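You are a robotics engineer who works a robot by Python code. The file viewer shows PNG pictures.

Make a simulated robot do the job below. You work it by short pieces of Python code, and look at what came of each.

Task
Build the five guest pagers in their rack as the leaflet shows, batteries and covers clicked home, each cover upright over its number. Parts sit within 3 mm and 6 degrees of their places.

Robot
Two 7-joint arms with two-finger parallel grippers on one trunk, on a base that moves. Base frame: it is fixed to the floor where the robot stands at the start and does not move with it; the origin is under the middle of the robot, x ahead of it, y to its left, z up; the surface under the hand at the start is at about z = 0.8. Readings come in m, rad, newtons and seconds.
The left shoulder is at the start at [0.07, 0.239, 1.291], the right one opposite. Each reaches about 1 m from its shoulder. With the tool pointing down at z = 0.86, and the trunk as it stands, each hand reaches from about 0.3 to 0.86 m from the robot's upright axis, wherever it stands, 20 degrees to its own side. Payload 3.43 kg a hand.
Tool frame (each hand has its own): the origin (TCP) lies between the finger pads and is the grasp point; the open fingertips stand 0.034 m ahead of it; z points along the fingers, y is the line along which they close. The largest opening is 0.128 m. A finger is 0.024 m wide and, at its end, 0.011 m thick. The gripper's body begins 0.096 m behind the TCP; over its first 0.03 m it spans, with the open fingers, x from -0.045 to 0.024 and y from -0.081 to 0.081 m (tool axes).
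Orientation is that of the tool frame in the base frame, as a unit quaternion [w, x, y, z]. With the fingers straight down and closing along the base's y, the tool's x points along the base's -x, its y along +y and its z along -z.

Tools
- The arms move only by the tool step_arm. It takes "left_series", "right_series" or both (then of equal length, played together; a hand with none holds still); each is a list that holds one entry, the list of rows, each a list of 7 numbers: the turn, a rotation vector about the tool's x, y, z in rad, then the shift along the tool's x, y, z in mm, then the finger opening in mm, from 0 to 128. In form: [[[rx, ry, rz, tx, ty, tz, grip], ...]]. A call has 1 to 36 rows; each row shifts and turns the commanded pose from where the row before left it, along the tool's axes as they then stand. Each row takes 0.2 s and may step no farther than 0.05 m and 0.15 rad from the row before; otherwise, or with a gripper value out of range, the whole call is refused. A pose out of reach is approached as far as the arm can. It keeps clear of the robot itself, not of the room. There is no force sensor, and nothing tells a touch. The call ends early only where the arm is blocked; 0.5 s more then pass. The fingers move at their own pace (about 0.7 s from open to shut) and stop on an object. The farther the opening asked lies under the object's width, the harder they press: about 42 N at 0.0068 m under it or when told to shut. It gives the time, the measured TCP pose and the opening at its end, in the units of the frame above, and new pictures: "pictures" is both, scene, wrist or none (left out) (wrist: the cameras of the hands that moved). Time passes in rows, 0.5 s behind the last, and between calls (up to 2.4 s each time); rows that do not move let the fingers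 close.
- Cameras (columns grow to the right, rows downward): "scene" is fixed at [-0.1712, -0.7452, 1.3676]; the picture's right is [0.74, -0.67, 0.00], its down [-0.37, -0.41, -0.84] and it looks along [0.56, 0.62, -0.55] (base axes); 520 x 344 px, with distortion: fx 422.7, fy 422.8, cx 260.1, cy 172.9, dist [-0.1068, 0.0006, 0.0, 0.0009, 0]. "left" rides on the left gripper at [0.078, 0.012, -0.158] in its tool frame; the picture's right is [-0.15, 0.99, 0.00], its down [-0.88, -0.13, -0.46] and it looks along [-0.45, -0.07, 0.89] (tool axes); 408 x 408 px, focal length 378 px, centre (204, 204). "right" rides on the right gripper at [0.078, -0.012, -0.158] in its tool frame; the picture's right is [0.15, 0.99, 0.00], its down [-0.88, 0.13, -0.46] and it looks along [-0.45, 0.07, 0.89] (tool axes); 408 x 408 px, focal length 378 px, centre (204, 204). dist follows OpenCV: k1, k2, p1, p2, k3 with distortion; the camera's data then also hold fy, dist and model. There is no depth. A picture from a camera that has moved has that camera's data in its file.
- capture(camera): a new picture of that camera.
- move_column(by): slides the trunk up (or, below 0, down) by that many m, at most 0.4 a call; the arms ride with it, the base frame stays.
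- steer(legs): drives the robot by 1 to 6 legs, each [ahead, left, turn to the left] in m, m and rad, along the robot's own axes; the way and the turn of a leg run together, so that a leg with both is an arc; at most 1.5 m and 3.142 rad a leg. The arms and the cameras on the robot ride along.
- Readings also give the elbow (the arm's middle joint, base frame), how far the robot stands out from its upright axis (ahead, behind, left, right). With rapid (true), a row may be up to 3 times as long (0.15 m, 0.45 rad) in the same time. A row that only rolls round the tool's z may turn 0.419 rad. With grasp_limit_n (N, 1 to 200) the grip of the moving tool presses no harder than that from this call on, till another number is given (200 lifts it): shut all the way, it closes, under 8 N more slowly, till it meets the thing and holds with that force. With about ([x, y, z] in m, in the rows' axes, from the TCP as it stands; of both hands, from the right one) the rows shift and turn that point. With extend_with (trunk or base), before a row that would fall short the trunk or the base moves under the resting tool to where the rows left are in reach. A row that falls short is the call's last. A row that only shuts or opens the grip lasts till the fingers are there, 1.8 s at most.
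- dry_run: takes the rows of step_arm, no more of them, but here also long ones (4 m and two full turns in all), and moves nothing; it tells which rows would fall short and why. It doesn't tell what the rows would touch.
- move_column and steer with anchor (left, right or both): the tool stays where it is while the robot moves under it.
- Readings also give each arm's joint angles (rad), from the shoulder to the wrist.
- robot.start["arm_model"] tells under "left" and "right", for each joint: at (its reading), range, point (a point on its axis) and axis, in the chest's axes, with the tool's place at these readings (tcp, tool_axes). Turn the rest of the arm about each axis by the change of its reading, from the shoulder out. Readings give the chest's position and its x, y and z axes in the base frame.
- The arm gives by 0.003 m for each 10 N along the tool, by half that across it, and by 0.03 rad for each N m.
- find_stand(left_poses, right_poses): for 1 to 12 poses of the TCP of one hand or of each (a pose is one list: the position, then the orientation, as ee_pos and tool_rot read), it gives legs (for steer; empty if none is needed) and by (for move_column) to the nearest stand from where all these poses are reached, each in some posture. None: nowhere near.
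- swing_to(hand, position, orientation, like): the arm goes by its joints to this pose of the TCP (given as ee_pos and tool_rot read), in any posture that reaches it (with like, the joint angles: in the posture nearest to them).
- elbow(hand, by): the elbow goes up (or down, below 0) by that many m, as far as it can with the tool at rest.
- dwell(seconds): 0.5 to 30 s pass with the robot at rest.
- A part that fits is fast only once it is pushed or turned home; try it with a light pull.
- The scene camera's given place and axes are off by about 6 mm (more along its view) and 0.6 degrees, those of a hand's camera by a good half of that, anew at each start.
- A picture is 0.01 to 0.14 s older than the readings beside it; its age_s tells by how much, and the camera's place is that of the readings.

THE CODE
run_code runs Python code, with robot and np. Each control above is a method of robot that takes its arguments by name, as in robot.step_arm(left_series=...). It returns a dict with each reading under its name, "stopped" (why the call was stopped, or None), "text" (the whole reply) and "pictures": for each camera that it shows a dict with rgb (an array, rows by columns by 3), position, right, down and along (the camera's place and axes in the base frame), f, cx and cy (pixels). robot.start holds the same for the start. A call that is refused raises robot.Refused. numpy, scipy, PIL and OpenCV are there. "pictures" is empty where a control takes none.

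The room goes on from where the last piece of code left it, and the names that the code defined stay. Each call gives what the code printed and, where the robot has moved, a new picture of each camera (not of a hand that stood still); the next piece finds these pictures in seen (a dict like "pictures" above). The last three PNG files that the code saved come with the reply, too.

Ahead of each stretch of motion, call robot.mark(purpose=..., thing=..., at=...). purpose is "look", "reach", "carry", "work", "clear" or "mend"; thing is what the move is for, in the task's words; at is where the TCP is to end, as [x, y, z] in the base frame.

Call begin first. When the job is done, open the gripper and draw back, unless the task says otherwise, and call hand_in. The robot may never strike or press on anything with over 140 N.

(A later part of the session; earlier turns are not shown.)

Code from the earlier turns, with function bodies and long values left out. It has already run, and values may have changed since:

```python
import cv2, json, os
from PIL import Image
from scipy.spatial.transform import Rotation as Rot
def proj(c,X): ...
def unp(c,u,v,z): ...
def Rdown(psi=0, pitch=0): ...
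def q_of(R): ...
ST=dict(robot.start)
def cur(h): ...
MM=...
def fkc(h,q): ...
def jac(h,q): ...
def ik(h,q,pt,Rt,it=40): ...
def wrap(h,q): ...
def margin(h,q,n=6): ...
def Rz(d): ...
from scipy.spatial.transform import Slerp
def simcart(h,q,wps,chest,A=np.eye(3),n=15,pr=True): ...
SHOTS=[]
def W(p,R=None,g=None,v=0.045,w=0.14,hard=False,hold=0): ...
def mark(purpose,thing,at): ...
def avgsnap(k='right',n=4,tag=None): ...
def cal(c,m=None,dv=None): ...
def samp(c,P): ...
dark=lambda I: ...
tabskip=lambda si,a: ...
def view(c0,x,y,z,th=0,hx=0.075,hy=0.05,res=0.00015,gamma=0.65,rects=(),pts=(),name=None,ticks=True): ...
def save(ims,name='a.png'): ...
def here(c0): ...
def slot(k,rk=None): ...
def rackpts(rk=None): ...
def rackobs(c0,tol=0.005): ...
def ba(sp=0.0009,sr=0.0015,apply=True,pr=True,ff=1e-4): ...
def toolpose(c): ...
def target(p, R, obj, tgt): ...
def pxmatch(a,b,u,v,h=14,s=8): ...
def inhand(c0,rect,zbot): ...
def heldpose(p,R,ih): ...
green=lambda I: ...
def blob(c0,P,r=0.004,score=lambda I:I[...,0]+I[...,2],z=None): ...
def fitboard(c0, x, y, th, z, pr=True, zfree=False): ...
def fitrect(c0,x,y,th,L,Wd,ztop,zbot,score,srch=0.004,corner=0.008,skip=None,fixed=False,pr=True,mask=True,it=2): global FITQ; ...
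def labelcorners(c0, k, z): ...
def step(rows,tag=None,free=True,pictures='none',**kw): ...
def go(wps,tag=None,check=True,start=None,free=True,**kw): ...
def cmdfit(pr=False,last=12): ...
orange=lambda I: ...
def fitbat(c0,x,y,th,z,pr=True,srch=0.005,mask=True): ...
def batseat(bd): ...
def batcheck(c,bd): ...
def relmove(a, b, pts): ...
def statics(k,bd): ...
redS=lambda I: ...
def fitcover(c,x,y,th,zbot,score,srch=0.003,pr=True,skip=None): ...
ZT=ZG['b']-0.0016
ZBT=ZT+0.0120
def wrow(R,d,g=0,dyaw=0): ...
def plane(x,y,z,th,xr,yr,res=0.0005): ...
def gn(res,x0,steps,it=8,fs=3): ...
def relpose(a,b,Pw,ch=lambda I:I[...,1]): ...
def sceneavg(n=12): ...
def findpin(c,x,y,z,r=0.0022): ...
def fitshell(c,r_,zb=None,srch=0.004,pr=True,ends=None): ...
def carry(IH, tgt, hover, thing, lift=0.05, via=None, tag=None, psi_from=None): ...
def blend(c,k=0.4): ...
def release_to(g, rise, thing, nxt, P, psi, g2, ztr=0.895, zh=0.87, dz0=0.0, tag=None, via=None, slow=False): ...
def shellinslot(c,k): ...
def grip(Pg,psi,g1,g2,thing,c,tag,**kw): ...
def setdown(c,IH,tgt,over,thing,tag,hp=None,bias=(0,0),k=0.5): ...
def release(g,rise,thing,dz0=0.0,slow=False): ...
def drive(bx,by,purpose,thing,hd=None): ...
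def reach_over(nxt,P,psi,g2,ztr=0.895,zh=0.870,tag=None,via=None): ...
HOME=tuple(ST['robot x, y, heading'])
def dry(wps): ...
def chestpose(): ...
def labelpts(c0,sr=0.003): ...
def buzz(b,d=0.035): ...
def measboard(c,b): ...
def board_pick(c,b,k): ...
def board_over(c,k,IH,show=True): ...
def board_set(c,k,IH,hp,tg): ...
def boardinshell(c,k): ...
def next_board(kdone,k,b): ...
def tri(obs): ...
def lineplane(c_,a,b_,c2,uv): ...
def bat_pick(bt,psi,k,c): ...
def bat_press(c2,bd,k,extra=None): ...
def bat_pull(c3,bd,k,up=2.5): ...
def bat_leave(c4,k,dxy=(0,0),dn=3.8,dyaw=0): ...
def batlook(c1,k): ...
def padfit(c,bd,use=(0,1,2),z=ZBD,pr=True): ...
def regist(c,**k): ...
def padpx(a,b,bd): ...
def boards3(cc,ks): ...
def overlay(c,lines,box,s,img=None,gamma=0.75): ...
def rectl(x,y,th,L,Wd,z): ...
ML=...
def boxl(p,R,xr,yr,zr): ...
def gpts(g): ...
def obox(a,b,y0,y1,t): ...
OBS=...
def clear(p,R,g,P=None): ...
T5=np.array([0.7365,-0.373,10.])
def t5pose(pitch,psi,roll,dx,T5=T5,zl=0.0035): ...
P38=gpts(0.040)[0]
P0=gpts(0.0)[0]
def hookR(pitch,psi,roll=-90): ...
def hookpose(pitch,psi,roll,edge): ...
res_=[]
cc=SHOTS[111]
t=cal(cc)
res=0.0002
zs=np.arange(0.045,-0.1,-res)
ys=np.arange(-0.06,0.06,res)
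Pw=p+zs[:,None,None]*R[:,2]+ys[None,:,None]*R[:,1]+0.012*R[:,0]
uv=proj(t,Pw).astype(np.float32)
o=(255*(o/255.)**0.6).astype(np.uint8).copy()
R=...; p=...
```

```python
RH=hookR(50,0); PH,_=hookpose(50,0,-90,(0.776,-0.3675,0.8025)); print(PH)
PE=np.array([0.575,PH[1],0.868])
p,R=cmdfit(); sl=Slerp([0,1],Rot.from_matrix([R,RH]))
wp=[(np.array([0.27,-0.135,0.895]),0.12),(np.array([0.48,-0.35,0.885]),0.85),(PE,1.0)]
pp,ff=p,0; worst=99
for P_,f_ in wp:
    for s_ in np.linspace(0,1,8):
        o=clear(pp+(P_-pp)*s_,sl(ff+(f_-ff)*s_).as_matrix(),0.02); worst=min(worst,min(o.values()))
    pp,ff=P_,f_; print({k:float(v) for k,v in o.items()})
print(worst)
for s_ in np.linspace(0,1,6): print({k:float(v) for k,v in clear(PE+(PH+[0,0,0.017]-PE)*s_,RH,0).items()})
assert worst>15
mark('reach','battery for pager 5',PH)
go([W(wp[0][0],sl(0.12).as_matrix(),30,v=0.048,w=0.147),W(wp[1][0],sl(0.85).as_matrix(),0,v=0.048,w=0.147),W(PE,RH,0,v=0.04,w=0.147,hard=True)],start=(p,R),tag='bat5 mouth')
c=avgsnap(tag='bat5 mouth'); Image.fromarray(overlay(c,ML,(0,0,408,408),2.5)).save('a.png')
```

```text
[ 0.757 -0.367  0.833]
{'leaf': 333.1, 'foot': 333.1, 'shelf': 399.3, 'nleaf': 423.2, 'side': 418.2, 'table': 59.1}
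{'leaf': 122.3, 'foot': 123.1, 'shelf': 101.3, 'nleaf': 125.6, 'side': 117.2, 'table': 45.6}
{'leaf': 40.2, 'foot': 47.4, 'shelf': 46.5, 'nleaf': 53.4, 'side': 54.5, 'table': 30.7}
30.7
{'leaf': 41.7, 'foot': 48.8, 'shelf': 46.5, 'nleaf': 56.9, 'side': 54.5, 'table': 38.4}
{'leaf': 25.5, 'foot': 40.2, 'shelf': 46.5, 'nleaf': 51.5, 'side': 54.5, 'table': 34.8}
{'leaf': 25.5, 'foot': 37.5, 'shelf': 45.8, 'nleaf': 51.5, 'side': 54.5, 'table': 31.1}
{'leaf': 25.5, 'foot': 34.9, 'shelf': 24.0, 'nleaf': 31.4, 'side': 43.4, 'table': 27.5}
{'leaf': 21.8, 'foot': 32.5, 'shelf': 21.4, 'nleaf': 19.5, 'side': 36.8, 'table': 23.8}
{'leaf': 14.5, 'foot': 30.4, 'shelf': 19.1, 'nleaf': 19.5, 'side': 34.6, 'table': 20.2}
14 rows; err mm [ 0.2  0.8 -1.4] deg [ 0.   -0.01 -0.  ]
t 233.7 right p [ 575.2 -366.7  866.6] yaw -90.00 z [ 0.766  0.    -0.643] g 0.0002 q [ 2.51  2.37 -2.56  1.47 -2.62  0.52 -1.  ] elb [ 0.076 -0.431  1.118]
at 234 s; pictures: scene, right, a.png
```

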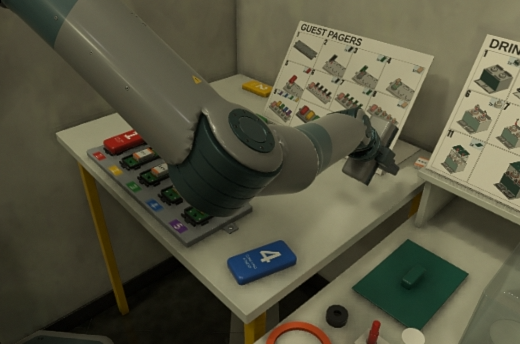

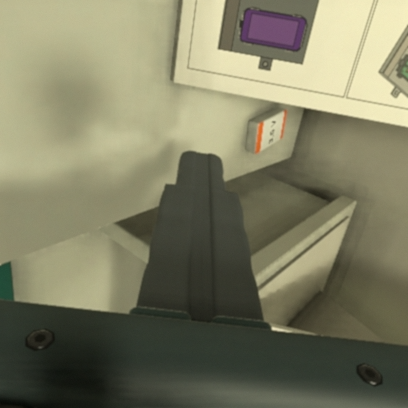

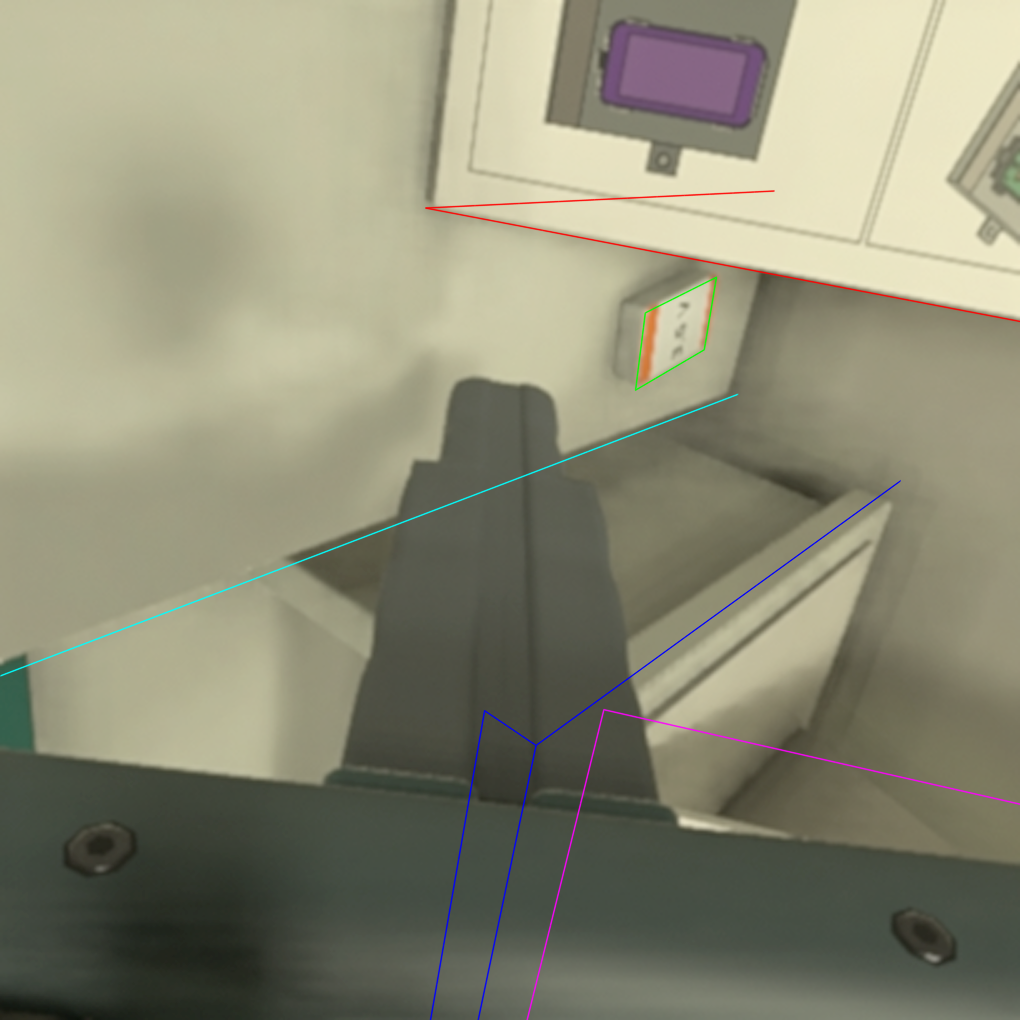

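```python
b5=fitbat(c,*T5,ZBT,srch=0.004,mask=False)
save([view(c,T5[0],T5[1],ZBT,0,hx=0.05,hy=0.05,res=0.0002,rects=[(b5[0],b5[1],b5[2],0.044,0.0273,ZBT,(0,255,0))]),view(SHOTS[1],T5[0],T5[1],ZBT,0,hx=0.05,hy=0.05,res=0.0002,rects=[(b5[0],b5[1],b5[2],0.044,0.0273,ZBT,(0,255,0))])])
print(dry([(PH+[0,0,0.017],RH),(PH,RH),(PH-[0.22,0,0],RH)])[:400])
print(ST['chest position'],ST['stands out'])
Rv=Rdown(-175)
print(dry([(PH+[0,0,0.017],RH),(PH,RH),(PH-[0.22,0,0],RH),((0.53,-0.368,0.885),hookR(35,0,-110)),((0.517,-0.368,0.87),Rv),((0.517,-0.368,0.84),Rv)])[:400])
```

```text
bat x 738.5 y -371.6 th 10.05 label 32.18 W 28.06 [ 0  9 10  3] res 0.18
right hand would fall short: row 1, 2, 3 (row 1: joint 1, 3 at its end (1 is at the shoulder); short by 0.075 m and 0.0 rad; another posture of the arm reaches the last pose; with extend_with the robot looks for a place from which the rows are in reach)
[-0.251, 0.0196, 1.3708] [0.351, 0.299, 0.358, 0.887]
right hand would fall short: row 1, 2, 3 (row 1: joint 1, 3 at its end (1 is at the shoulder); short by 0.075 m and 0.0 rad; another posture of the arm reaches the last pose; with extend_with the robot looks for a place from which the rows are in reach)
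at 234 s; pictures: scene, a.png
```

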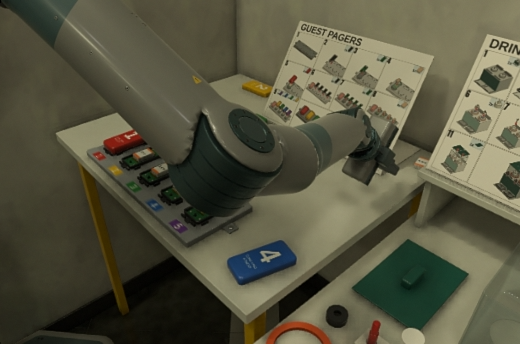

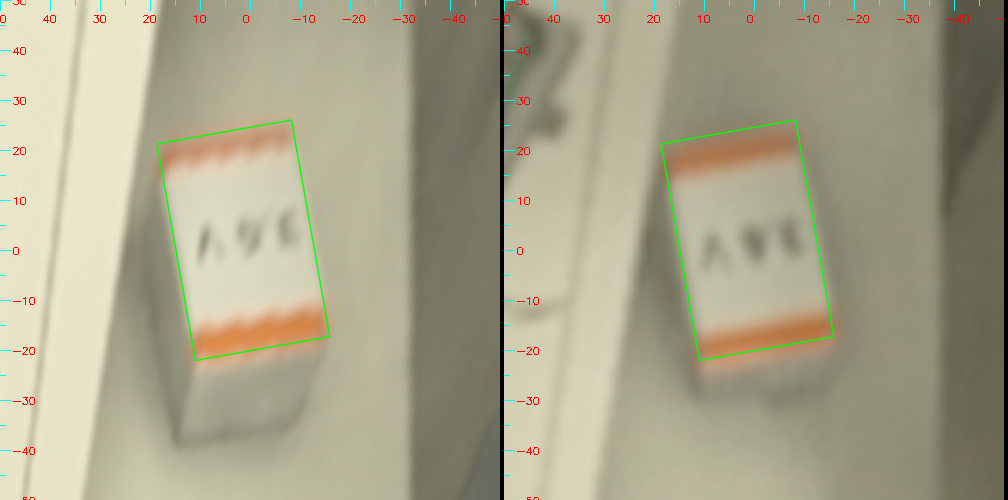

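```python
ch,A=chestpose(); q0=np.array(ST['right_joint angles']); p,R=cur('right')
def swivel(q,sgn,n=60,d=0.08):
    q=q.copy(); p0,R0,_,_=fkc('right',q); out=[q.copy()]; prev=None
    for i in range(n):
        J=jac('right',q)[3]; v=np.linalg.svd(J)[2][-1]
        v=v*np.sign(v[0])*sgn if prev is None else v*np.sign(v@prev); prev=v
        q,pts=ik('right',q+d*v,p0,R0); out.append(q.copy())
    return out
F=swivel(q0,-1,70)
for q in F[::4]:
    pts=fkc('right',q)[2]; q2=simcart('right',q,[(PH+[0,0,0.017],RH),(PH,RH)],ch,A,pr=False)
    print(q.round(2),'elb',(A@pts[3]+ch).round(2),'m %.2f'%margin('right',q,7),'->',q2.round(2),'m %.2f'%margin('right',q2,7))
```

```text
fail
[ 2.51  2.37 -2.56  1.47 -2.62  0.52 -1.  ] elb [ 0.07 -0.43  1.12] m 0.00 -> [ 3.55  2.2  -3.16  0.25 -1.51  0.34 -2.37] m -0.58
fail
[ 2.43  2.28 -2.65  1.47 -2.73  0.46 -0.74] elb [ 0.09 -0.45  1.15] m -0.08 -> [ 3.56  2.17 -3.44  0.25 -1.22  0.31 -2.4 ] m -0.59
fail
[ 2.37  2.19 -2.72  1.47 -2.86  0.42 -0.48] elb [ 0.11 -0.46  1.18] m -0.16 -> [ 3.82  2.11 -5.2   0.25 -2.18 -0.28  0.07] m -0.85
fail
[ 2.31  2.11 -2.79  1.47 -3.    0.4  -0.22] elb [ 0.13 -0.47  1.21] m -0.22 -> [ 3.79  2.1  -5.03  0.25 -2.37 -0.27  0.12] m -0.82
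fail
[ 2.26  2.04 -2.85  1.47 -3.15  0.39  0.04] elb [ 0.14 -0.47  1.23] m -0.29 -> [ 3.76  2.1  -4.84  0.25 -2.59 -0.25  0.19] m -0.79
fail
[ 2.21  1.96 -2.91  1.47 -3.3   0.4   0.3 ] elb [ 0.16 -0.46  1.25] m -0.35 -> [ 3.73  2.1  -4.68  0.25 -2.8  -0.24  0.26] m -0.76
fail
[ 2.16  1.88 -2.99  1.47 -3.45  0.42  0.56] elb [ 0.19 -0.46  1.27] m -0.42 -> [ 3.7   2.1  -4.55  0.25 -2.97 -0.24  0.32] m -0.74
fail
[ 2.12  1.78 -3.07  1.47 -3.57  0.47  0.81] elb [ 0.21 -0.45  1.3 ] m -0.51 -> [ 3.69  2.1  -4.45  0.25 -3.09 -0.24  0.37] m -0.72
fail
[ 2.12  1.68 -3.21  1.47 -3.67  0.52  1.05] elb [ 0.24 -0.43  1.32] m -0.50 -> [ 3.68  2.1  -4.41  0.25 -3.15 -0.24  0.39] m -0.71
fail
[ 2.26  1.62 -3.44  1.47 -3.71  0.57  1.18] elb [ 0.26 -0.41  1.33] m -0.28 -> [ 3.67  2.1  -4.37  0.25 -3.2  -0.24  0.41] m -0.71
fail
[ 2.47  1.6  -3.68  1.47 -3.72  0.58  1.22] elb [ 0.26 -0.41  1.33] m -0.04 -> [ 3.66  2.1  -4.31  0.25 -3.29 -0.24  0.44] m -0.69
fail
[ 2.69  1.59 -3.91  1.47 -3.72  0.59  1.24] elb [ 0.27 -0.41  1.33] m 0.19 -> [ 3.64  2.11 -4.2   0.25 -3.43 -0.24  0.49] m -0.68
fail
[ 2.91  1.59 -4.14  1.47 -3.72  0.59  1.25] elb [ 0.27 -0.4   1.33] m 0.05 -> [ 3.62  2.12 -4.05  0.25 -3.62 -0.25  0.56] m -0.65
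fail
[ 3.14  1.59 -4.37  1.47 -3.72  0.59  1.26] elb [ 0.27 -0.4   1.33] m -0.17 -> [ 3.6   2.13 -3.87  0.25 -3.86 -0.26  0.64] m -0.63
fail
[ 3.36  1.59 -4.6   1.47 -3.73  0.6   1.27] elb [ 0.27 -0.4   1.33] m -0.39 -> [ 3.57  2.15 -3.64  0.25 -4.13 -0.28  0.7 ] m -0.60
fail
[ 3.58  1.59 -4.83  1.47 -3.73  0.6   1.27] elb [ 0.27 -0.4   1.33] m -0.62 -> [ 3.56  2.17 -3.44  0.25 -4.36 -0.31  0.75] m -0.59
fail
[ 3.81  1.59 -5.06  1.47 -3.73  0.6   1.28] elb [ 0.27 -0.4   1.33] m -0.84 -> [ 3.83  2.11 -5.26  0.25 -5.25  0.29  3.2 ] m -0.86
fail
[ 4.03  1.59 -5.29  1.47 -3.73  0.6   1.29] elb [ 0.27 -0.4   1.34] m -1.06 -> [ 3.85  2.12 -5.39  0.25 -5.12  0.3   3.17] m -0.88
at 234 s; pictures: none, as the robot has not moved
```

```python
F=swivel(q0,1,40)
for q in F[::4]:
    pts=fkc('right',q)[2]; print(q.round(2),'elb',(A@pts[3]+ch).round(2),'m %.2f'%margin('right',q,7))
def allpost(P,R,ch,A,seeds=40,mm=0.05):
    rng=np.random.default_rng(0); rg=MM['right']['rg']; out=[]
    for _ in range(seeds):
        q,pts=ik('right',rng.uniform(rg[:,0],rg[:,1]),A.T@(P-ch),A.T@R,100)
        if q is None: continue
        for q_ in swivel(q,1,25,0.2):
            q_=wrap('right',q_)
            if margin('right',q_,7)>mm: out.append(q_)
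    keep_=[]
    for q in sorted(out,key=lambda q:-margin('right',q,7)):
        if all(np.abs(q-k).max()>0.6 for k in keep_): keep_.append(q)
    for q in keep_: print('   ',q.round(2),'elb',(A@fkc('right',q)[2][3]+ch).round(2),'m %.2f'%margin('right',q,7))
    return keep_
for P in (p,PH):
    print(P)
    try: allpost(np.array(P),RH,ch,A,14)
    except Exception as e: print(e)
print(robot.find_stand(right_poses=[[*map(float,P),*map(float,q_of(RH))] for P in (PH+[0,0,0.017],PH,PH-[0.22,0,0])])['text'])
```

```text
[ 2.51  2.37 -2.56  1.47 -2.62  0.52 -1.  ] elb [ 0.07 -0.43  1.12] m 0.00
[ 2.61  2.47 -2.46  1.47 -2.55  0.6  -1.24] elb [ 0.06 -0.41  1.08] m 0.10
[ 2.72  2.57 -2.34  1.47 -2.52  0.7  -1.48] elb [ 0.05 -0.37  1.04] m -0.00
[ 2.85  2.66 -2.21  1.47 -2.53  0.8  -1.7 ] elb [ 0.06 -0.32  1.01] m -0.10
[ 2.99  2.74 -2.06  1.47 -2.56  0.91 -1.9 ] elb [ 0.07 -0.27  0.99] m -0.18
[ 3.14  2.8  -1.91  1.47 -2.62  1.01 -2.1 ] elb [ 0.09 -0.22  0.98] m -0.24
[ 3.3   2.84 -1.75  1.47 -2.7   1.1  -2.29] elb [ 0.12 -0.17  0.98] m -0.33
[ 3.45  2.86 -1.59  1.47 -2.79  1.17 -2.49] elb [ 0.16 -0.13  0.99] m -0.49
[ 3.61  2.85 -1.43  1.47 -2.89  1.23 -2.68] elb [ 0.2  -0.09  1.01] m -0.65
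[ 3.77  2.81 -1.27  1.47 -3.    1.27 -2.88] elb [ 0.24 -0.07  1.05] m -0.80
[ 3.92  2.76 -1.11  1.47 -3.11  1.28 -3.08] elb [ 0.28 -0.06  1.09] m -0.95
[ 0.575 -0.367  0.867]
    [-0.1   1.55 -1.12  1.46 -0.57 -0.58 -1.91] elb [ 0.27 -0.4   1.33] m 1.02
    [ 0.02  0.34  1.24  1.46  0.51 -1.01  1.03] elb [ 0.1  -0.21  0.98] m 0.74
    [ 0.6   1.55 -1.84  1.46 -0.57 -0.59 -1.88] elb [ 0.27 -0.4   1.33] m 0.73
    [ 0.6   0.32  1.84  1.46  0.15 -1.25  0.3 ] elb [ 0.23 -0.07  1.04] m 0.72
    [-0.35  0.53  0.85  1.46 -2.53  0.75 -1.58] elb [ 0.06 -0.35  1.03] m 0.33
    [ 0.98  1.54 -2.23  1.46  2.56  0.6   1.29] elb [ 0.28 -0.4   1.33] m 0.30
    [ 0.32  1.55 -1.55  1.46  2.57  0.58  1.25] elb [ 0.27 -0.4   1.33] m 0.29
    [-0.27  1.54 -0.94  1.46  2.58  0.57  1.22] elb [ 0.27 -0.4   1.33] m 0.28
    [ 1.05  0.55  2.31  1.46 -0.2  -1.23 -0.32] elb [ 0.34 -0.07  1.18] m 0.25
    [2.77 1.6  2.31 1.46 2.58 0.57 1.22] elb [ 0.27 -0.41  1.33] m 0.20
    [ 0.1   0.32  1.32  1.46 -2.67  1.06 -2.21] elb [ 0.11 -0.19  0.98] m 0.19
    [1.24 0.72 2.51 1.46 2.79 1.16 2.53] elb [ 0.37 -0.12  1.25] m 0.06
[ 0.757 -0.367  0.833]
legs: [[0.0, -0.15, 0.0]]
by: -0.1
at 234 s; pictures: scene
```

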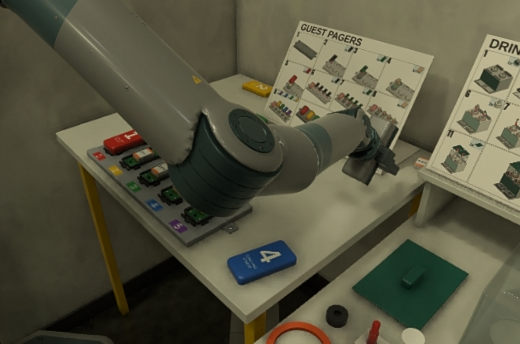

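```python
T5=np.array([0.7378,-0.372,10.]); PH,_=hookpose(50,0,-90,(0.7785,-0.368,0.8025)); print(PH)
for dxb in(0.10,0.12,0.14):
    sft=np.array([dxb,0,0])
    print(dxb,dry([(PH+[0,0,0.018]-sft,RH),(PH-sft,RH),(np.array([0.535,PH[1],PH[2]]),RH)])[:200], simcart('right',q0,[(PH+[0,0,0.018]-sft,RH),(PH-sft,RH)],ch,A,pr=False).round(2))
    print({k:float(v) for k,v in clear(p+sft,RH,0).items()})
print({k:float(v) for k,v in clear(PH+[0,0,0.018],RH,0).items()},{k:float(v) for k,v in clear(PH,RH,0).items()})
E=np.array([0.535,PH[1],PH[2]])
for psi in(-170,-180,10,-90):
    print(psi,dry([(E,RH),(E+[0.012,0,0.035],RH),((0.515,-0.368,0.885),Rdown(-90)),((0.515,-0.368,0.87),psi),((0.515,-0.368,0.84),psi)])[:300])
```

```text
[ 0.76  -0.368  0.833]
0.1 every row is in reach [ 2.82  2.21 -2.88  1.04 -2.43  0.34 -1.12]
{'leaf': 24.7, 'foot': 41.5, 'shelf': 33.9, 'nleaf': 42.4, 'side': 54.7, 'table': 37.0}
0.12 every row is in reach [ 2.75  2.25 -2.8   1.13 -2.5   0.37 -1.08]
{'leaf': 24.7, 'foot': 41.5, 'shelf': 29.9, 'nleaf': 28.5, 'side': 47.5, 'table': 37.0}
0.14 every row is in reach [ 2.69  2.29 -2.74  1.21 -2.55  0.4  -1.06]
{'leaf': 24.7, 'foot': 41.5, 'shelf': 29.9, 'nleaf': 20.5, 'side': 45.4, 'table': 37.0}
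{'leaf': 15.0, 'foot': 31.3, 'shelf': 19.3, 'nleaf': 19.0, 'side': 34.8, 'table': 21.2} {'leaf': 15.0, 'foot': 26.0, 'shelf': 14.0, 'nleaf': 19.0, 'side': 24.4, 'table': 3.2}
-170 every row is in reach
-180 every row is in reach
10 right hand would fall short: row 4, 5 (row 4: joint 3, 7 at its end (1 is at the shoulder); short by 0.001 m and 0.122 rad; another posture of the arm reaches the last pose; with extend_with the robot looks for a place from which the rows are in reach)
-90 every row is in reach
at 234 s; pictures: scene
```

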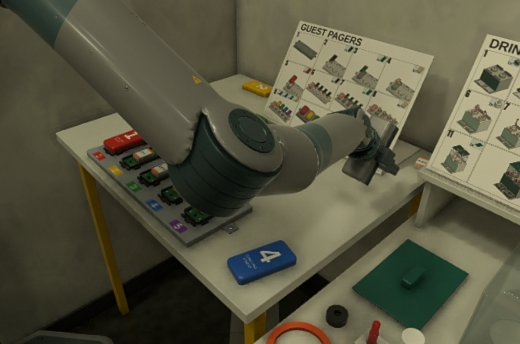

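```python
x_,y_,h_=ST['robot x, y, heading']; print(x_,y_,h_)
drive(x_+0.11,y_,'reach','battery for pager 5')
c=avgsnap(tag='bat5 gap'); p,R=here(c); print(p,np.degrees(Rot.from_matrix(R@RH.T).as_rotvec()).round(2),{k:float(v) for k,v in clear(p,R,0).items()})
ML[-1]=(rectl(*T5,0.044,0.0273,ZBT),(0,255,0))
Image.fromarray(overlay(c,ML,(0,0,408,408),2.5)).save('a.png')
```

```text
-0.2539 0.0211 0.777
[-0.1452, 0.0187, 0.772] []
t 235.8 right p [ 683.5 -369.9  868.2] yaw -90.19 z [ 0.765 -0.001 -0.644] g 0.0002 q [ 2.51  2.37 -2.56  1.47 -2.62  0.52 -1.  ] elb [ 0.181 -0.43   1.114]
[ 0.684 -0.37   0.868] [ 0.15  0.08 -0.28] {'leaf': 28.0, 'foot': 44.5, 'shelf': 30.1, 'nleaf': 34.9, 'side': 50.4, 'table': 38.1}
at 236 s; pictures: scene, right, left, a.png
```

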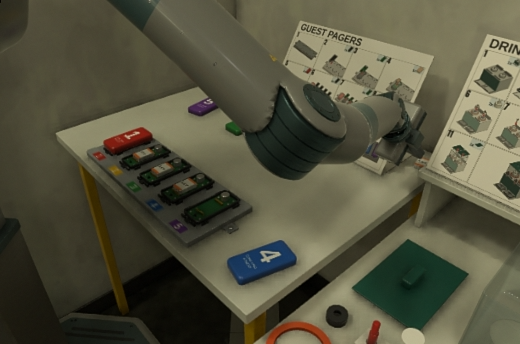

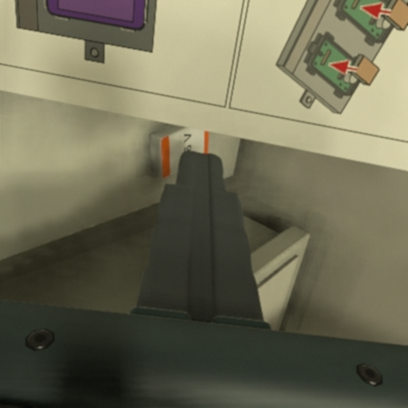

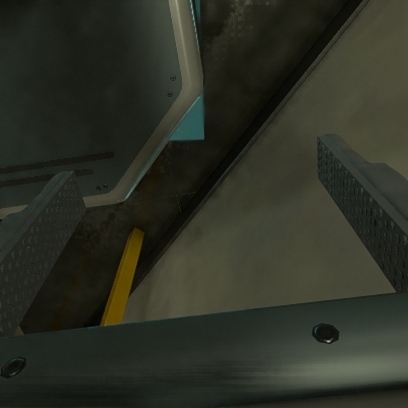

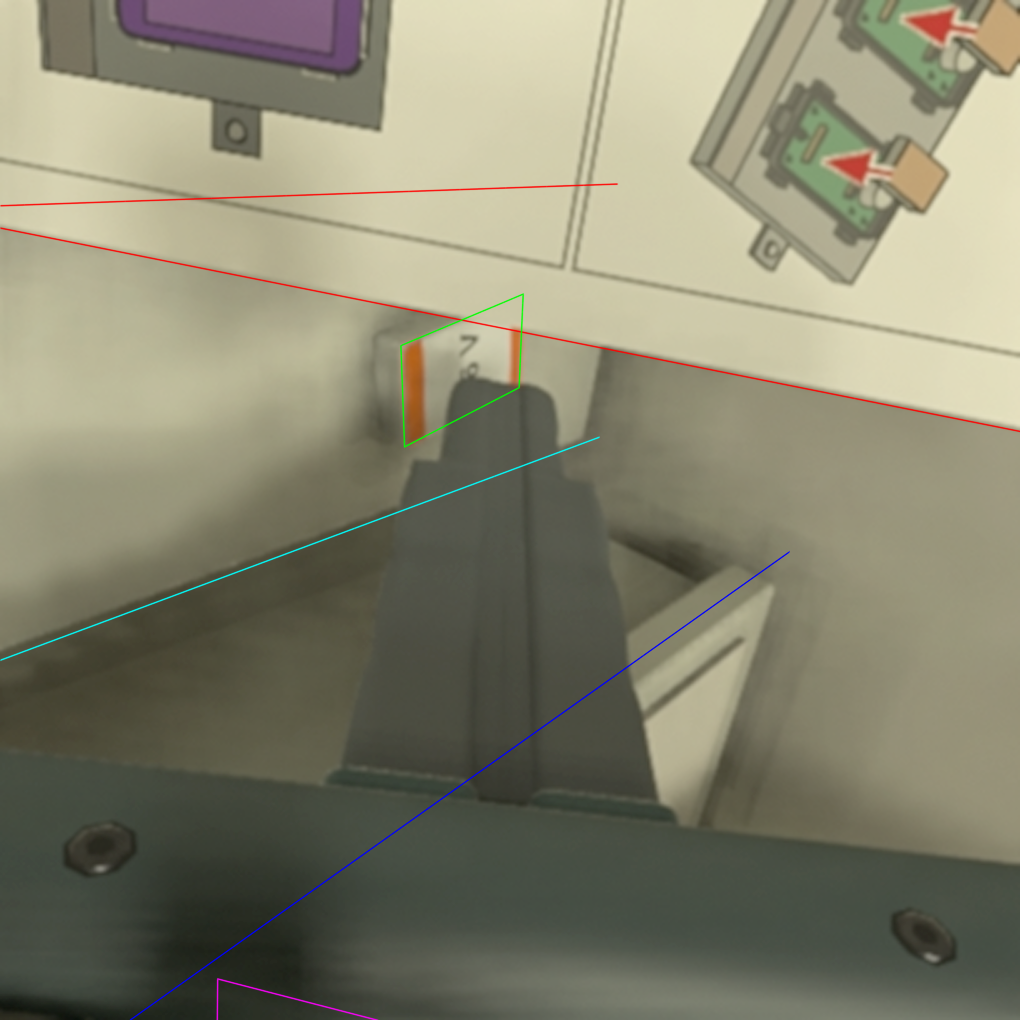

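```python
mark('reach','battery for pager 5',PH)
go([W(PH+[0.001,0,0.018],RH,0,v=0.022,hard=True),W(PH,RH,0,v=0.007,hard=True)],start=cmdfit(),tag='bat5 hook')
c=avgsnap(tag='bat5 hook'); p,R=here(c); print(p,np.degrees(Rot.from_matrix(R@RH.T).as_rotvec()).round(2),{k:float(v) for k,v in clear(p,R,0).items()})
Image.fromarray(overlay(c,ML,(0,0,408,408),2)).save('a.png')
Image.fromarray(overlay(SHOTS[8],[],(350,100,460,210),7,img=sceneavg(6))).save('b.png')
```

```text
7 rows; err mm [ 1.   0.5 -1.3] deg [ 0.18  0.09 -0.19]
t 237.8 right p [ 760.5 -367.5  831.5] yaw -90.19 z [ 0.765 -0.001 -0.644] g 0.0002 q [ 2.89  2.4  -2.56  1.1  -2.42  0.51 -1.5 ] elb [ 0.252 -0.353  1.07 ]
[ 0.76  -0.368  0.832] [ 0.17  0.06 -0.2 ] {'leaf': 14.3, 'foot': 25.7, 'shelf': 14.5, 'nleaf': 19.5, 'side': 24.5, 'table': 2.2}
at 238 s; pictures: scene, right, a.png, b.png
```

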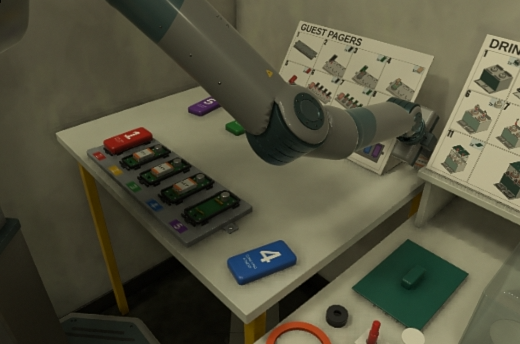

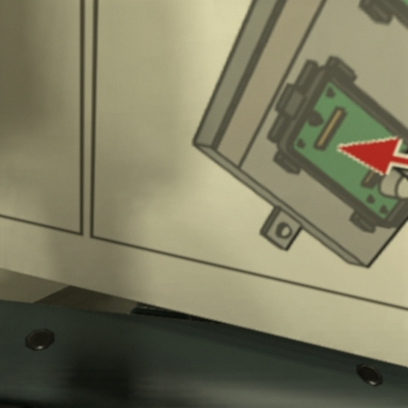

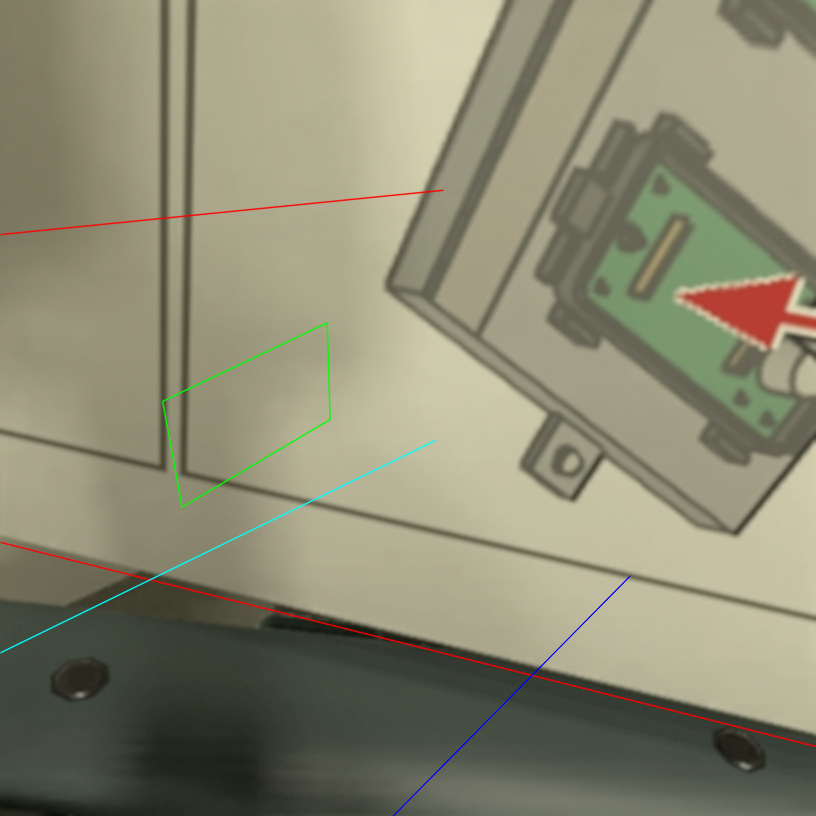

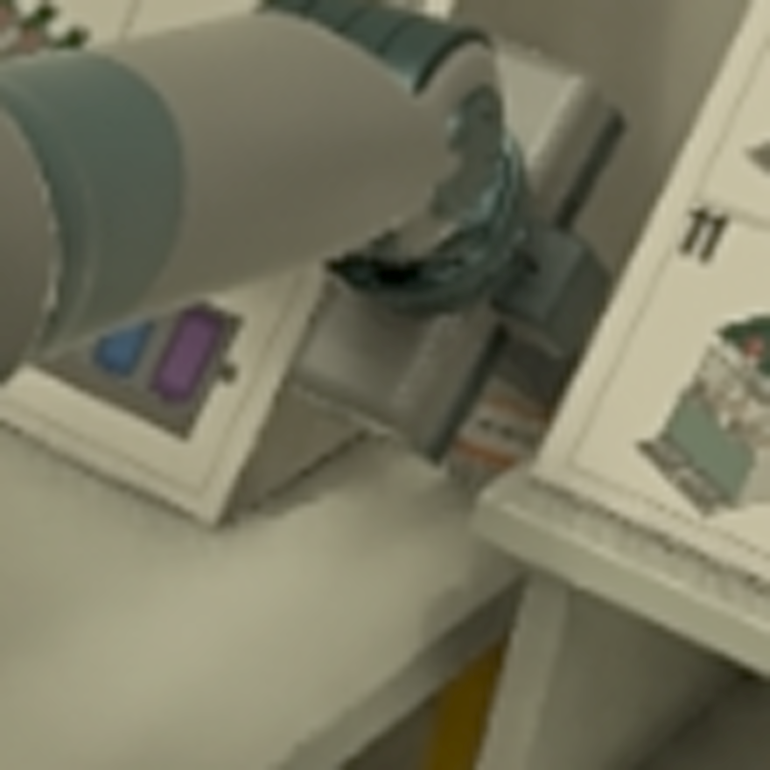

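```python
E=PH+[-0.115,0,0]
mark('work','battery for pager 5',E)
go([W(PH+[-0.016,0,0],RH,0,v=0.008,hard=True),W(E,RH,0,v=0.017,hard=True)],start=cmdfit(),tag='bat5 draw')
c=avgsnap(tag='bat5 draw'); p,R=here(c); print(p,np.degrees(Rot.from_matrix(R@RH.T).as_rotvec()).round(2))
xe=p[0]+0.019-0.0105-0.022
Image.fromarray(overlay(c,[(rectl(xe,-0.371,0,0.044,0.0273,ZBT),(0,255,0))],(60,60,340,340),3)).save('a.png')
```

```text
9 rows; err mm [-0.4  0.2  0.7] deg [-0.21 -0.3   0.26]
t 240.0 right p [ 644.1 -367.8  833.5] yaw -89.74 z [ 0.769  0.001 -0.639] g 0.0002 q [ 2.59  2.57 -2.45  1.5  -2.59  0.55 -1.28] elb [ 0.133 -0.396  1.064]
[ 0.644 -0.368  0.834] [-0.14 -0.3   0.2 ]
at 240 s; pictures: scene, right, a.png
```

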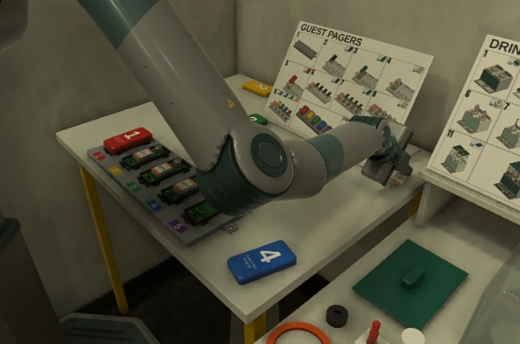

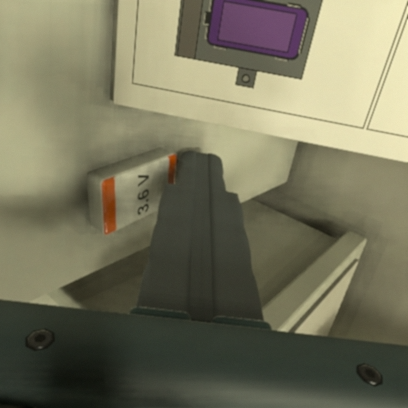

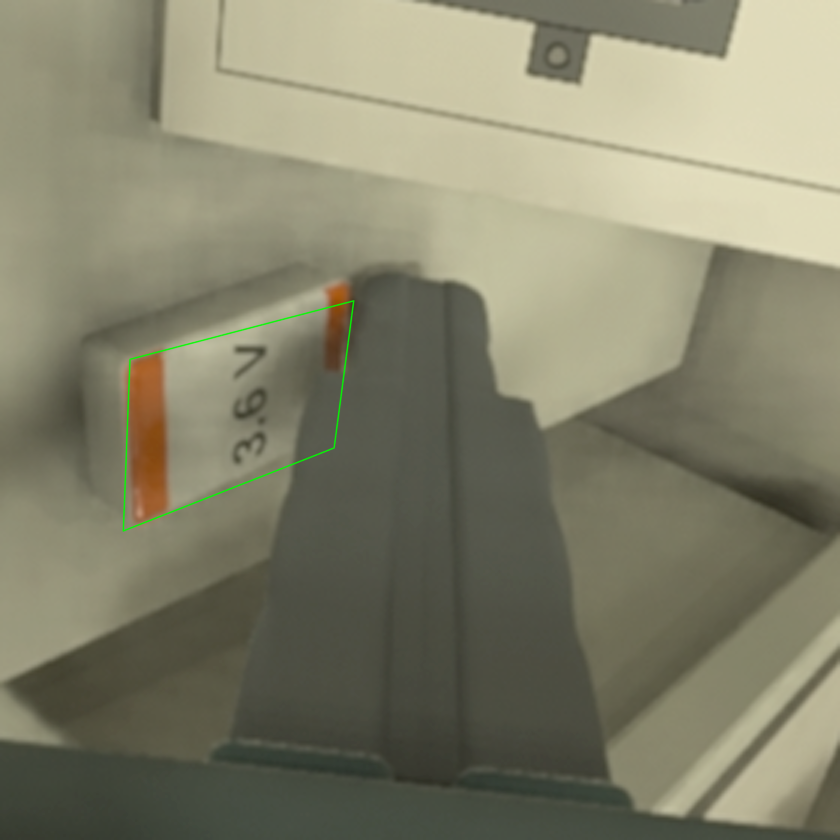

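```python
drive(HOME[0],HOME[1],'work','battery for pager 5',hd=44.4)
c=avgsnap(tag='bat5 out'); p,R=here(c); print(p,np.degrees(Rot.from_matrix(R@RH.T).as_rotvec()).round(2))
b5=fitbat(c,p[0]-0.0135,p[1]-0.001,4,ZBT,srch=0.004)
save([view(c,b5[0],b5[1],ZBT,0,hx=0.04,hy=0.04,res=0.0002,rects=[(b5[0],b5[1],b5[2],0.044,0.0273,ZBT,(0,255,0))])])
```

```text
[-0.2536, 0.0229, 0.776] []
t 244.6 right p [ 532.3 -364.1  833.4] yaw -89.67 z [ 0.769  0.004 -0.639] g 0.0002 q [ 2.59  2.57 -2.45  1.5  -2.59  0.55 -1.28] elb [ 0.025 -0.392  1.066]
[ 0.533 -0.365  0.833] [-0.05 -0.33  0.35]
bat x 519.6 y -365.5 th 5.55 label 32.20 W 27.02 [ 0 21  5  5] res 0.01
at 245 s; pictures: scene, right, left, a.png
```

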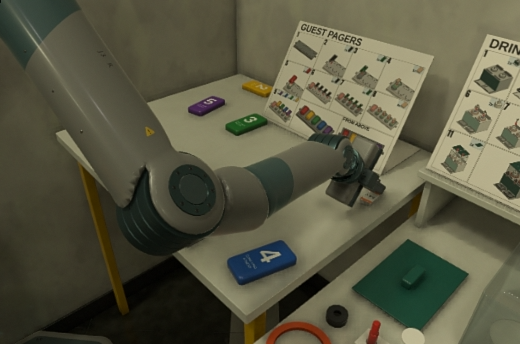

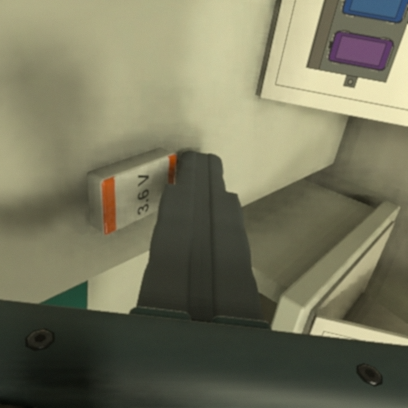

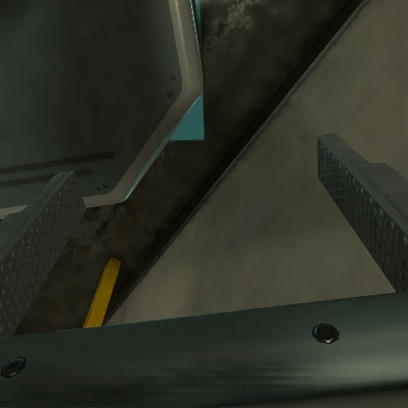

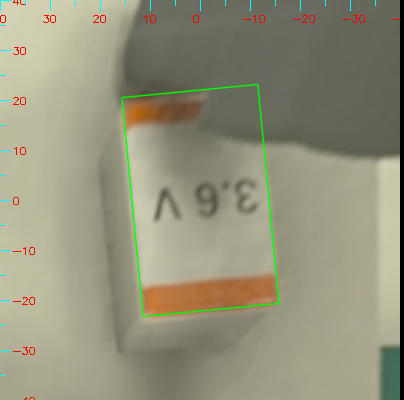

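```python
B5=b5[:3].copy(); p,R=cur('right'); ch,A=chestpose(); q0=np.array(ST['right_joint angles'])
H5=np.array([B5[0],B5[1],0.87]); psi5=B5[2]-180
seq=[(p+[0.004,0,0.04],RH),((0.52,-0.365,0.89),hookR(20,0,-140)),(H5,psi5),(H5-[0,0,0.03],psi5),(H5+[0,0,0.02],psi5),((0.37,-0.27,0.895),-90),((0.227,-0.174,0.895),0),((0.227,-0.174,0.85),0)]
print(dry(seq)[:500])
print(dry(seq+[((0.227,-0.174,0.895),0),((0.233,0.096,0.895),0),((0.233,0.096,0.85),0)])[:500])
K=allpost(H5+[0,0,0.02],Rdown(psi5),ch,A,14,mm=0.0)
q=simcart('right',q0,[(P,a if not np.isscalar(a) else Rdown(a)) for P,a in seq],ch,A)
```

```text
right hand would fall short: row 7, 8 (row 7: joint 2, 3 at its end (1 is at the shoulder); short by 0.033 m and 0.279 rad; another posture of the arm reaches the last pose; with extend_with the robot looks for a place from which the rows are in reach)
right hand would fall short: row 7, 8, 9, 10, 11 (row 7: joint 2, 3 at its end (1 is at the shoulder); short by 0.033 m and 0.279 rad; another posture of the arm reaches the last pose; with extend_with the robot looks for a place from which the rows are in reach)
    [-0.49  1.14  0.42  1.22 -1.9   1.35  0.17] elb [ 0.2  -0.42  1.21] m 0.66
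    [ 1.08  0.58  1.92  1.22  1.93  1.37 -1.23] elb [ 0.35 -0.08  1.2 ] m 0.63
    [ 1.1   0.58  1.94  1.22 -1.23 -1.36  1.91] elb [ 0.35 -0.08  1.21] m 0.63
    [-0.1   0.81  0.77  1.22 -2.51  1.75 -0.11] elb [ 0.18 -0.34  1.09] m 0.26
    [ 0.62  0.53  1.47  1.22 -0.58 -1.77  2.22] elb [ 0.28 -0.13  1.09] m 0.24
    [ 0.61  0.53  1.46  1.22  2.57  1.77 -0.91] elb [ 0.28 -0.13  1.08] m 0.23
    [ 1.52  0.79  2.34  1.22 -1.83 -0.87  1.89] elb [ 0.38 -0.14  1.34] m 0.22
    [ 1.56  0.83  2.38  1.22  1.23  0.82 -1.23] elb [ 0.38 -0.15  1.35] m 0.18
    [-1.05  1.85 -0.3   1.22  2.72 -0.53  2.89] elb [ 0.33 -0.32  1.4 ] m 0.11
    [-0.74  1.36  0.25  1.22  1.59 -1.06 -2.92] elb [ 0.23 -0.43  1.29] m 0.08
    [ 1.7   1.6  -2.51  1.22 -1.23  0.82  0.17] elb [ 0.27 -0.4   1.35] m 0.06
    [ 2.88  1.54  2.52  1.22 -1.14  0.77  0.14] elb [ 0.27 -0.39  1.36] m 0.05
    [ 2.87  2.2  -2.53  1.22 -2.23  1.6   0.04] elb [ 0.18 -0.39  1.14] m 0.04
    [ 0.68  1.59 -1.53  1.22  1.95 -0.8  -2.99] elb [ 0.27 -0.4   1.35] m 0.02
    [-0.03  1.59 -0.84  1.22  1.98 -0.78 -2.99] elb [ 0.27 -0.4   1.36] m 0.01
    [ 2.95  1.55  2.45  1.22  1.99 -0.78 -3.  ] elb [ 0.27 -0.39  1.36] m 0.00
[ 0.536 -0.364  0.873] [ 2.566  2.54  -2.404  1.582 -2.588  0.651 -1.246] m 0.03 elb [ 0.023 -0.406  1.072]
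[ 0.52  -0.365  0.89 ] [ 2.832  2.466 -2.257  1.506 -2.484  1.447 -0.643] m 0.1 elb [ 0.105 -0.363  1.062]
[ 0.52  -0.365  0.87 ] [ 3.096  2.374 -2.336  1.179 -2.598  1.734 -0.176] m -0.13 elb [ 0.185 -0.322  1.079]
[ 0.52  -0.365  0.84 ] [ 3.11   2.389 -2.359  1.109 -2.613  1.66  -0.197] m -0.14 elb [ 0.185 -0.315  1.074]
[ 0.52  -0.365  0.89 ] [ 3.089  2.362 -2.321  1.22  -2.589  1.781 -0.163] m -0.12 elb [ 0.186 -0.326  1.083]
[ 0.37  -0.27   0.895] [ 2.617  2.448 -2.432  1.894 -2.278  1.77  -1.075] m 0.12 elb [ 0.064 -0.407  1.085]
[ 0.227 -0.174  0.895] [ 2.31   2.284 -2.752  2.342 -2.287  1.531 -2.009] m -0.19 elb [ 0.062 -0.467  1.166]
[ 0.227 -0.174  0.85 ] [ 2.356  2.32  -2.86   2.246 -2.366  1.459 -2.048] m -0.29 elb [ 0.054 -0.458  1.147]
at 245 s; pictures: scene
```

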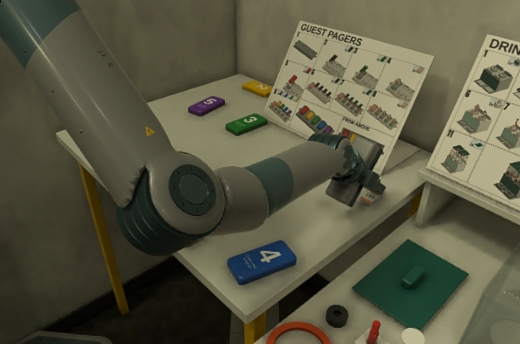

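```python
def swingsim(qa,qb,n=12,g=0.0):
    for s_ in np.linspace(0,1,n):
        q=qa+(qb-qa)*s_; P,Rr,pts,_=fkc('right',q); P=A@P+ch; Rr=A@Rr; o=clear(P,Rr,g)
        print('%.2f'%s_,P.round(3),Rr[:,2].round(2),'elb',(A@pts[3]+ch).round(2),'clr',min(v for k,v in o.items() if k!='table'),'table',o['table'])
qa=simcart('right',q0,[(p+[0.003,0,0.02],RH),(p+[-0.03,0.01,0.07],RH)],ch,A)
for seed in([0.4,1.58,-1.2,1.22,-1.23,0.82,0.17],[0.9,1.58,-1.7,1.22,-1.23,0.82,0.17]):
    qb,_=ik('right',seed,A.T@(H5+[0,0,0.03]-ch),A.T@Rdown(psi5)); print(qb.round(2)); swingsim(qa,qb)
qv=simcart('right',q0,[(P,a if not np.isscalar(a) else Rdown(a)) for P,a in seq[:3]],ch,A,pr=False)
for q in swivel(qv,-1,50)[::3]: print(q.round(2),(A@fkc('right',q)[2][3]+ch).round(2),'m %.2f'%margin('right',q,7))
```

```text
[ 0.535 -0.364  0.853] [ 2.586  2.551 -2.43   1.535 -2.594  0.608 -1.262] m 0.01 elb [ 0.024 -0.399  1.066]
[ 0.502 -0.354  0.903] [ 2.496  2.596 -2.342  1.758 -2.619  0.744 -1.203] m -0.03 elb [-0.011 -0.413  1.074]
[ 0.38  1.61 -1.23  1.24 -1.18  0.8   0.16]
0.00 [ 0.502 -0.354  0.903] [ 0.77 -0.   -0.64] elb [-0.01 -0.41  1.07] clr 83.6 table 73.8
0.09 [ 0.488 -0.44   0.929] [ 0.72 -0.08 -0.69] elb [-0.01 -0.46  1.13] clr 80.4 table 98.2
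0.18 [ 0.483 -0.504  0.969] [ 0.67 -0.14 -0.73] elb [-0.01 -0.5   1.2 ] clr 107.5 table 137.1
0.27 [ 0.489 -0.543  1.014] [ 0.63 -0.18 -0.76] elb [ 0.01 -0.52  1.26] clr 135.6 table 180.9
0.36 [ 0.505 -0.559  1.054] [ 0.59 -0.21 -0.78] elb [ 0.04 -0.52  1.32] clr 151.7 table 220.4
0.45 [ 0.526 -0.554  1.083] [ 0.54 -0.21 -0.81] elb [ 0.07 -0.52  1.37] clr 147.8 table 248.1
0.55 [ 0.548 -0.533  1.095] [ 0.49 -0.2  -0.85] elb [ 0.11 -0.5   1.4 ] clr 134.4 table 258.8
0.64 [ 0.567 -0.5    1.087] [ 0.43 -0.18 -0.89] elb [ 0.15 -0.48  1.42] clr 114.9 table 250.2
0.73 [ 0.576 -0.462  1.06 ] [ 0.34 -0.15 -0.93] elb [ 0.19 -0.46  1.43] clr 93.8 table 222.9
0.82 [ 0.573 -0.424  1.016] [ 0.24 -0.11 -0.96] elb [ 0.23 -0.44  1.42] clr 76.2 table 179.8
0.91 [ 0.554 -0.391  0.961] [ 0.13 -0.06 -0.99] elb [ 0.25 -0.41  1.39] clr 63.2 table 125.9
1.00 [ 0.52  -0.365  0.9  ] [ 0. -0. -1.] elb [ 0.27 -0.4   1.36] clr 75.0 table 66.7
[ 0.89  1.6  -1.71  1.24 -1.21  0.82  0.17]
0.00 [ 0.502 -0.354  0.903] [ 0.77 -0.   -0.64] elb [-0.01 -0.41  1.07] clr 83.6 table 73.8
0.09 [ 0.494 -0.413  0.917] [ 0.71 -0.04 -0.7 ] elb [-0.01 -0.45  1.12] clr 71.8 table 85.4
0.18 [ 0.491 -0.459  0.938] [ 0.66 -0.07 -0.75] elb [ 0.   -0.48  1.17] clr 81.7 table 105.1
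0.27 [ 0.494 -0.491  0.963] [ 0.61 -0.1  -0.79] elb [ 0.02 -0.5   1.23] clr 94.5 table 128.3
0.36 [ 0.502 -0.508  0.986] [ 0.56 -0.11 -0.82] elb [ 0.05 -0.51  1.27] clr 106.9 table 150.7
0.45 [ 0.513 -0.512  1.004] [ 0.5  -0.12 -0.86] elb [ 0.08 -0.51  1.32] clr 114.8 table 168.1
0.55 [ 0.526 -0.504  1.014] [ 0.44 -0.12 -0.89] elb [ 0.11 -0.51  1.35] clr 113.0 table 177.5
0.64 [ 0.538 -0.486  1.014] [ 0.37 -0.11 -0.92] elb [ 0.15 -0.49  1.37] clr 103.1 table 176.6
0.73 [ 0.546 -0.46   1.001] [ 0.29 -0.09 -0.95] elb [ 0.18 -0.47  1.39] clr 91.3 table 164.4
0.82 [ 0.547 -0.43   0.977] [ 0.2  -0.07 -0.98] elb [ 0.21 -0.45  1.39] clr 75.1 table 141.1
0.91 [ 0.538 -0.397  0.943] [ 0.11 -0.04 -0.99] elb [ 0.24 -0.43  1.38] clr 53.5 table 107.8
1.00 [ 0.52  -0.365  0.9  ] [ 0. -0. -1.] elb [ 0.27 -0.4   1.36] clr 75.0 table 66.7
[ 3.1   2.37 -2.34  1.18 -2.6   1.73 -0.18] [ 0.19 -0.32  1.08] m -0.13
[ 3.01  2.31 -2.43  1.18 -2.44  1.67 -0.08] [ 0.18 -0.35  1.1 ] m -0.04
[ 2.92  2.24 -2.53  1.18 -2.29  1.59 -0.  ] [ 0.18 -0.37  1.12] m 0.04
[ 2.84  2.16 -2.62  1.18 -2.15  1.5   0.07] [ 0.19 -0.39  1.15] m -0.06
[ 2.75  2.08 -2.72  1.18 -2.    1.39  0.13] [ 0.19 -0.41  1.18] m -0.15
[ 2.68  1.99 -2.82  1.18 -1.86  1.28  0.17] [ 0.2  -0.42  1.21] m -0.25
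[ 2.61  1.9  -2.92  1.18 -1.72  1.17  0.2 ] [ 0.22 -0.42  1.24] m -0.35
[ 2.55  1.81 -3.03  1.18 -1.58  1.05  0.21] [ 0.23 -0.42  1.27] m -0.46
[ 2.53  1.72 -3.16  1.18 -1.43  0.94  0.2 ] [ 0.25 -0.41  1.3 ] m -0.56
[ 2.58  1.66 -3.33  1.18 -1.32  0.86  0.18] [ 0.26 -0.41  1.32] m -0.39
[ 2.71  1.63 -3.51  1.18 -1.26  0.83  0.16] [ 0.27 -0.4   1.33] m -0.21
[ 2.86  1.61 -3.69  1.18 -1.22  0.81  0.15] [ 0.27 -0.4   1.33] m -0.03
[ 3.02  1.6  -3.87  1.18 -1.2   0.79  0.15] [ 0.27 -0.4   1.33] m -0.06
[ 3.19  1.6  -4.04  1.18 -1.19  0.79  0.14] [ 0.27 -0.39  1.34] m -0.22
[ 3.35  1.6  -4.22  1.18 -1.18  0.78  0.14] [ 0.27 -0.39  1.34] m -0.38
[ 3.52  1.59 -4.39  1.18 -1.17  0.78  0.14] [ 0.27 -0.39  1.34] m -0.55
[ 3.68  1.59 -4.56  1.18 -1.16  0.77  0.13] [ 0.28 -0.39  1.34] m -0.72
at 245 s; pictures: none, as the robot has not moved
```

```python
t=cal(SHOTS[8])
for uv in((500,320),(490,300),(505,275),(519,260),(410,275),(408,239)):
    print(uv,[unp(t,*uv,z).round(2) for z in(0.72,0.82,0.92)])
Image.fromarray(overlay(SHOTS[8],[],(330,170,520,344),5,img=sceneavg(6),gamma=0.6)).save('a.png')
```

```text
(500, 320) [array([ 0.49, -0.71,  0.72]), array([ 0.39, -0.71,  0.82]), array([ 0.29, -0.72,  0.92])]
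(490, 300) [array([ 0.52, -0.67,  0.72]), array([ 0.42, -0.68,  0.82]), array([ 0.31, -0.69,  0.92])]
(505, 275) [array([ 0.61, -0.67,  0.72]), array([ 0.49, -0.68,  0.82]), array([ 0.37, -0.69,  0.92])]
(519, 260) [array([ 0.68, -0.67,  0.72]), array([ 0.55, -0.68,  0.82]), array([ 0.42, -0.69,  0.92])]
(410, 275) [array([ 0.47, -0.52,  0.72]), array([ 0.37, -0.56,  0.82]), array([ 0.27, -0.59,  0.92])]
(408, 239) [array([ 0.56, -0.46,  0.72]), array([ 0.45, -0.5 ,  0.82]), array([ 0.33, -0.55,  0.92])]
at 245 s; pictures: a.png
```

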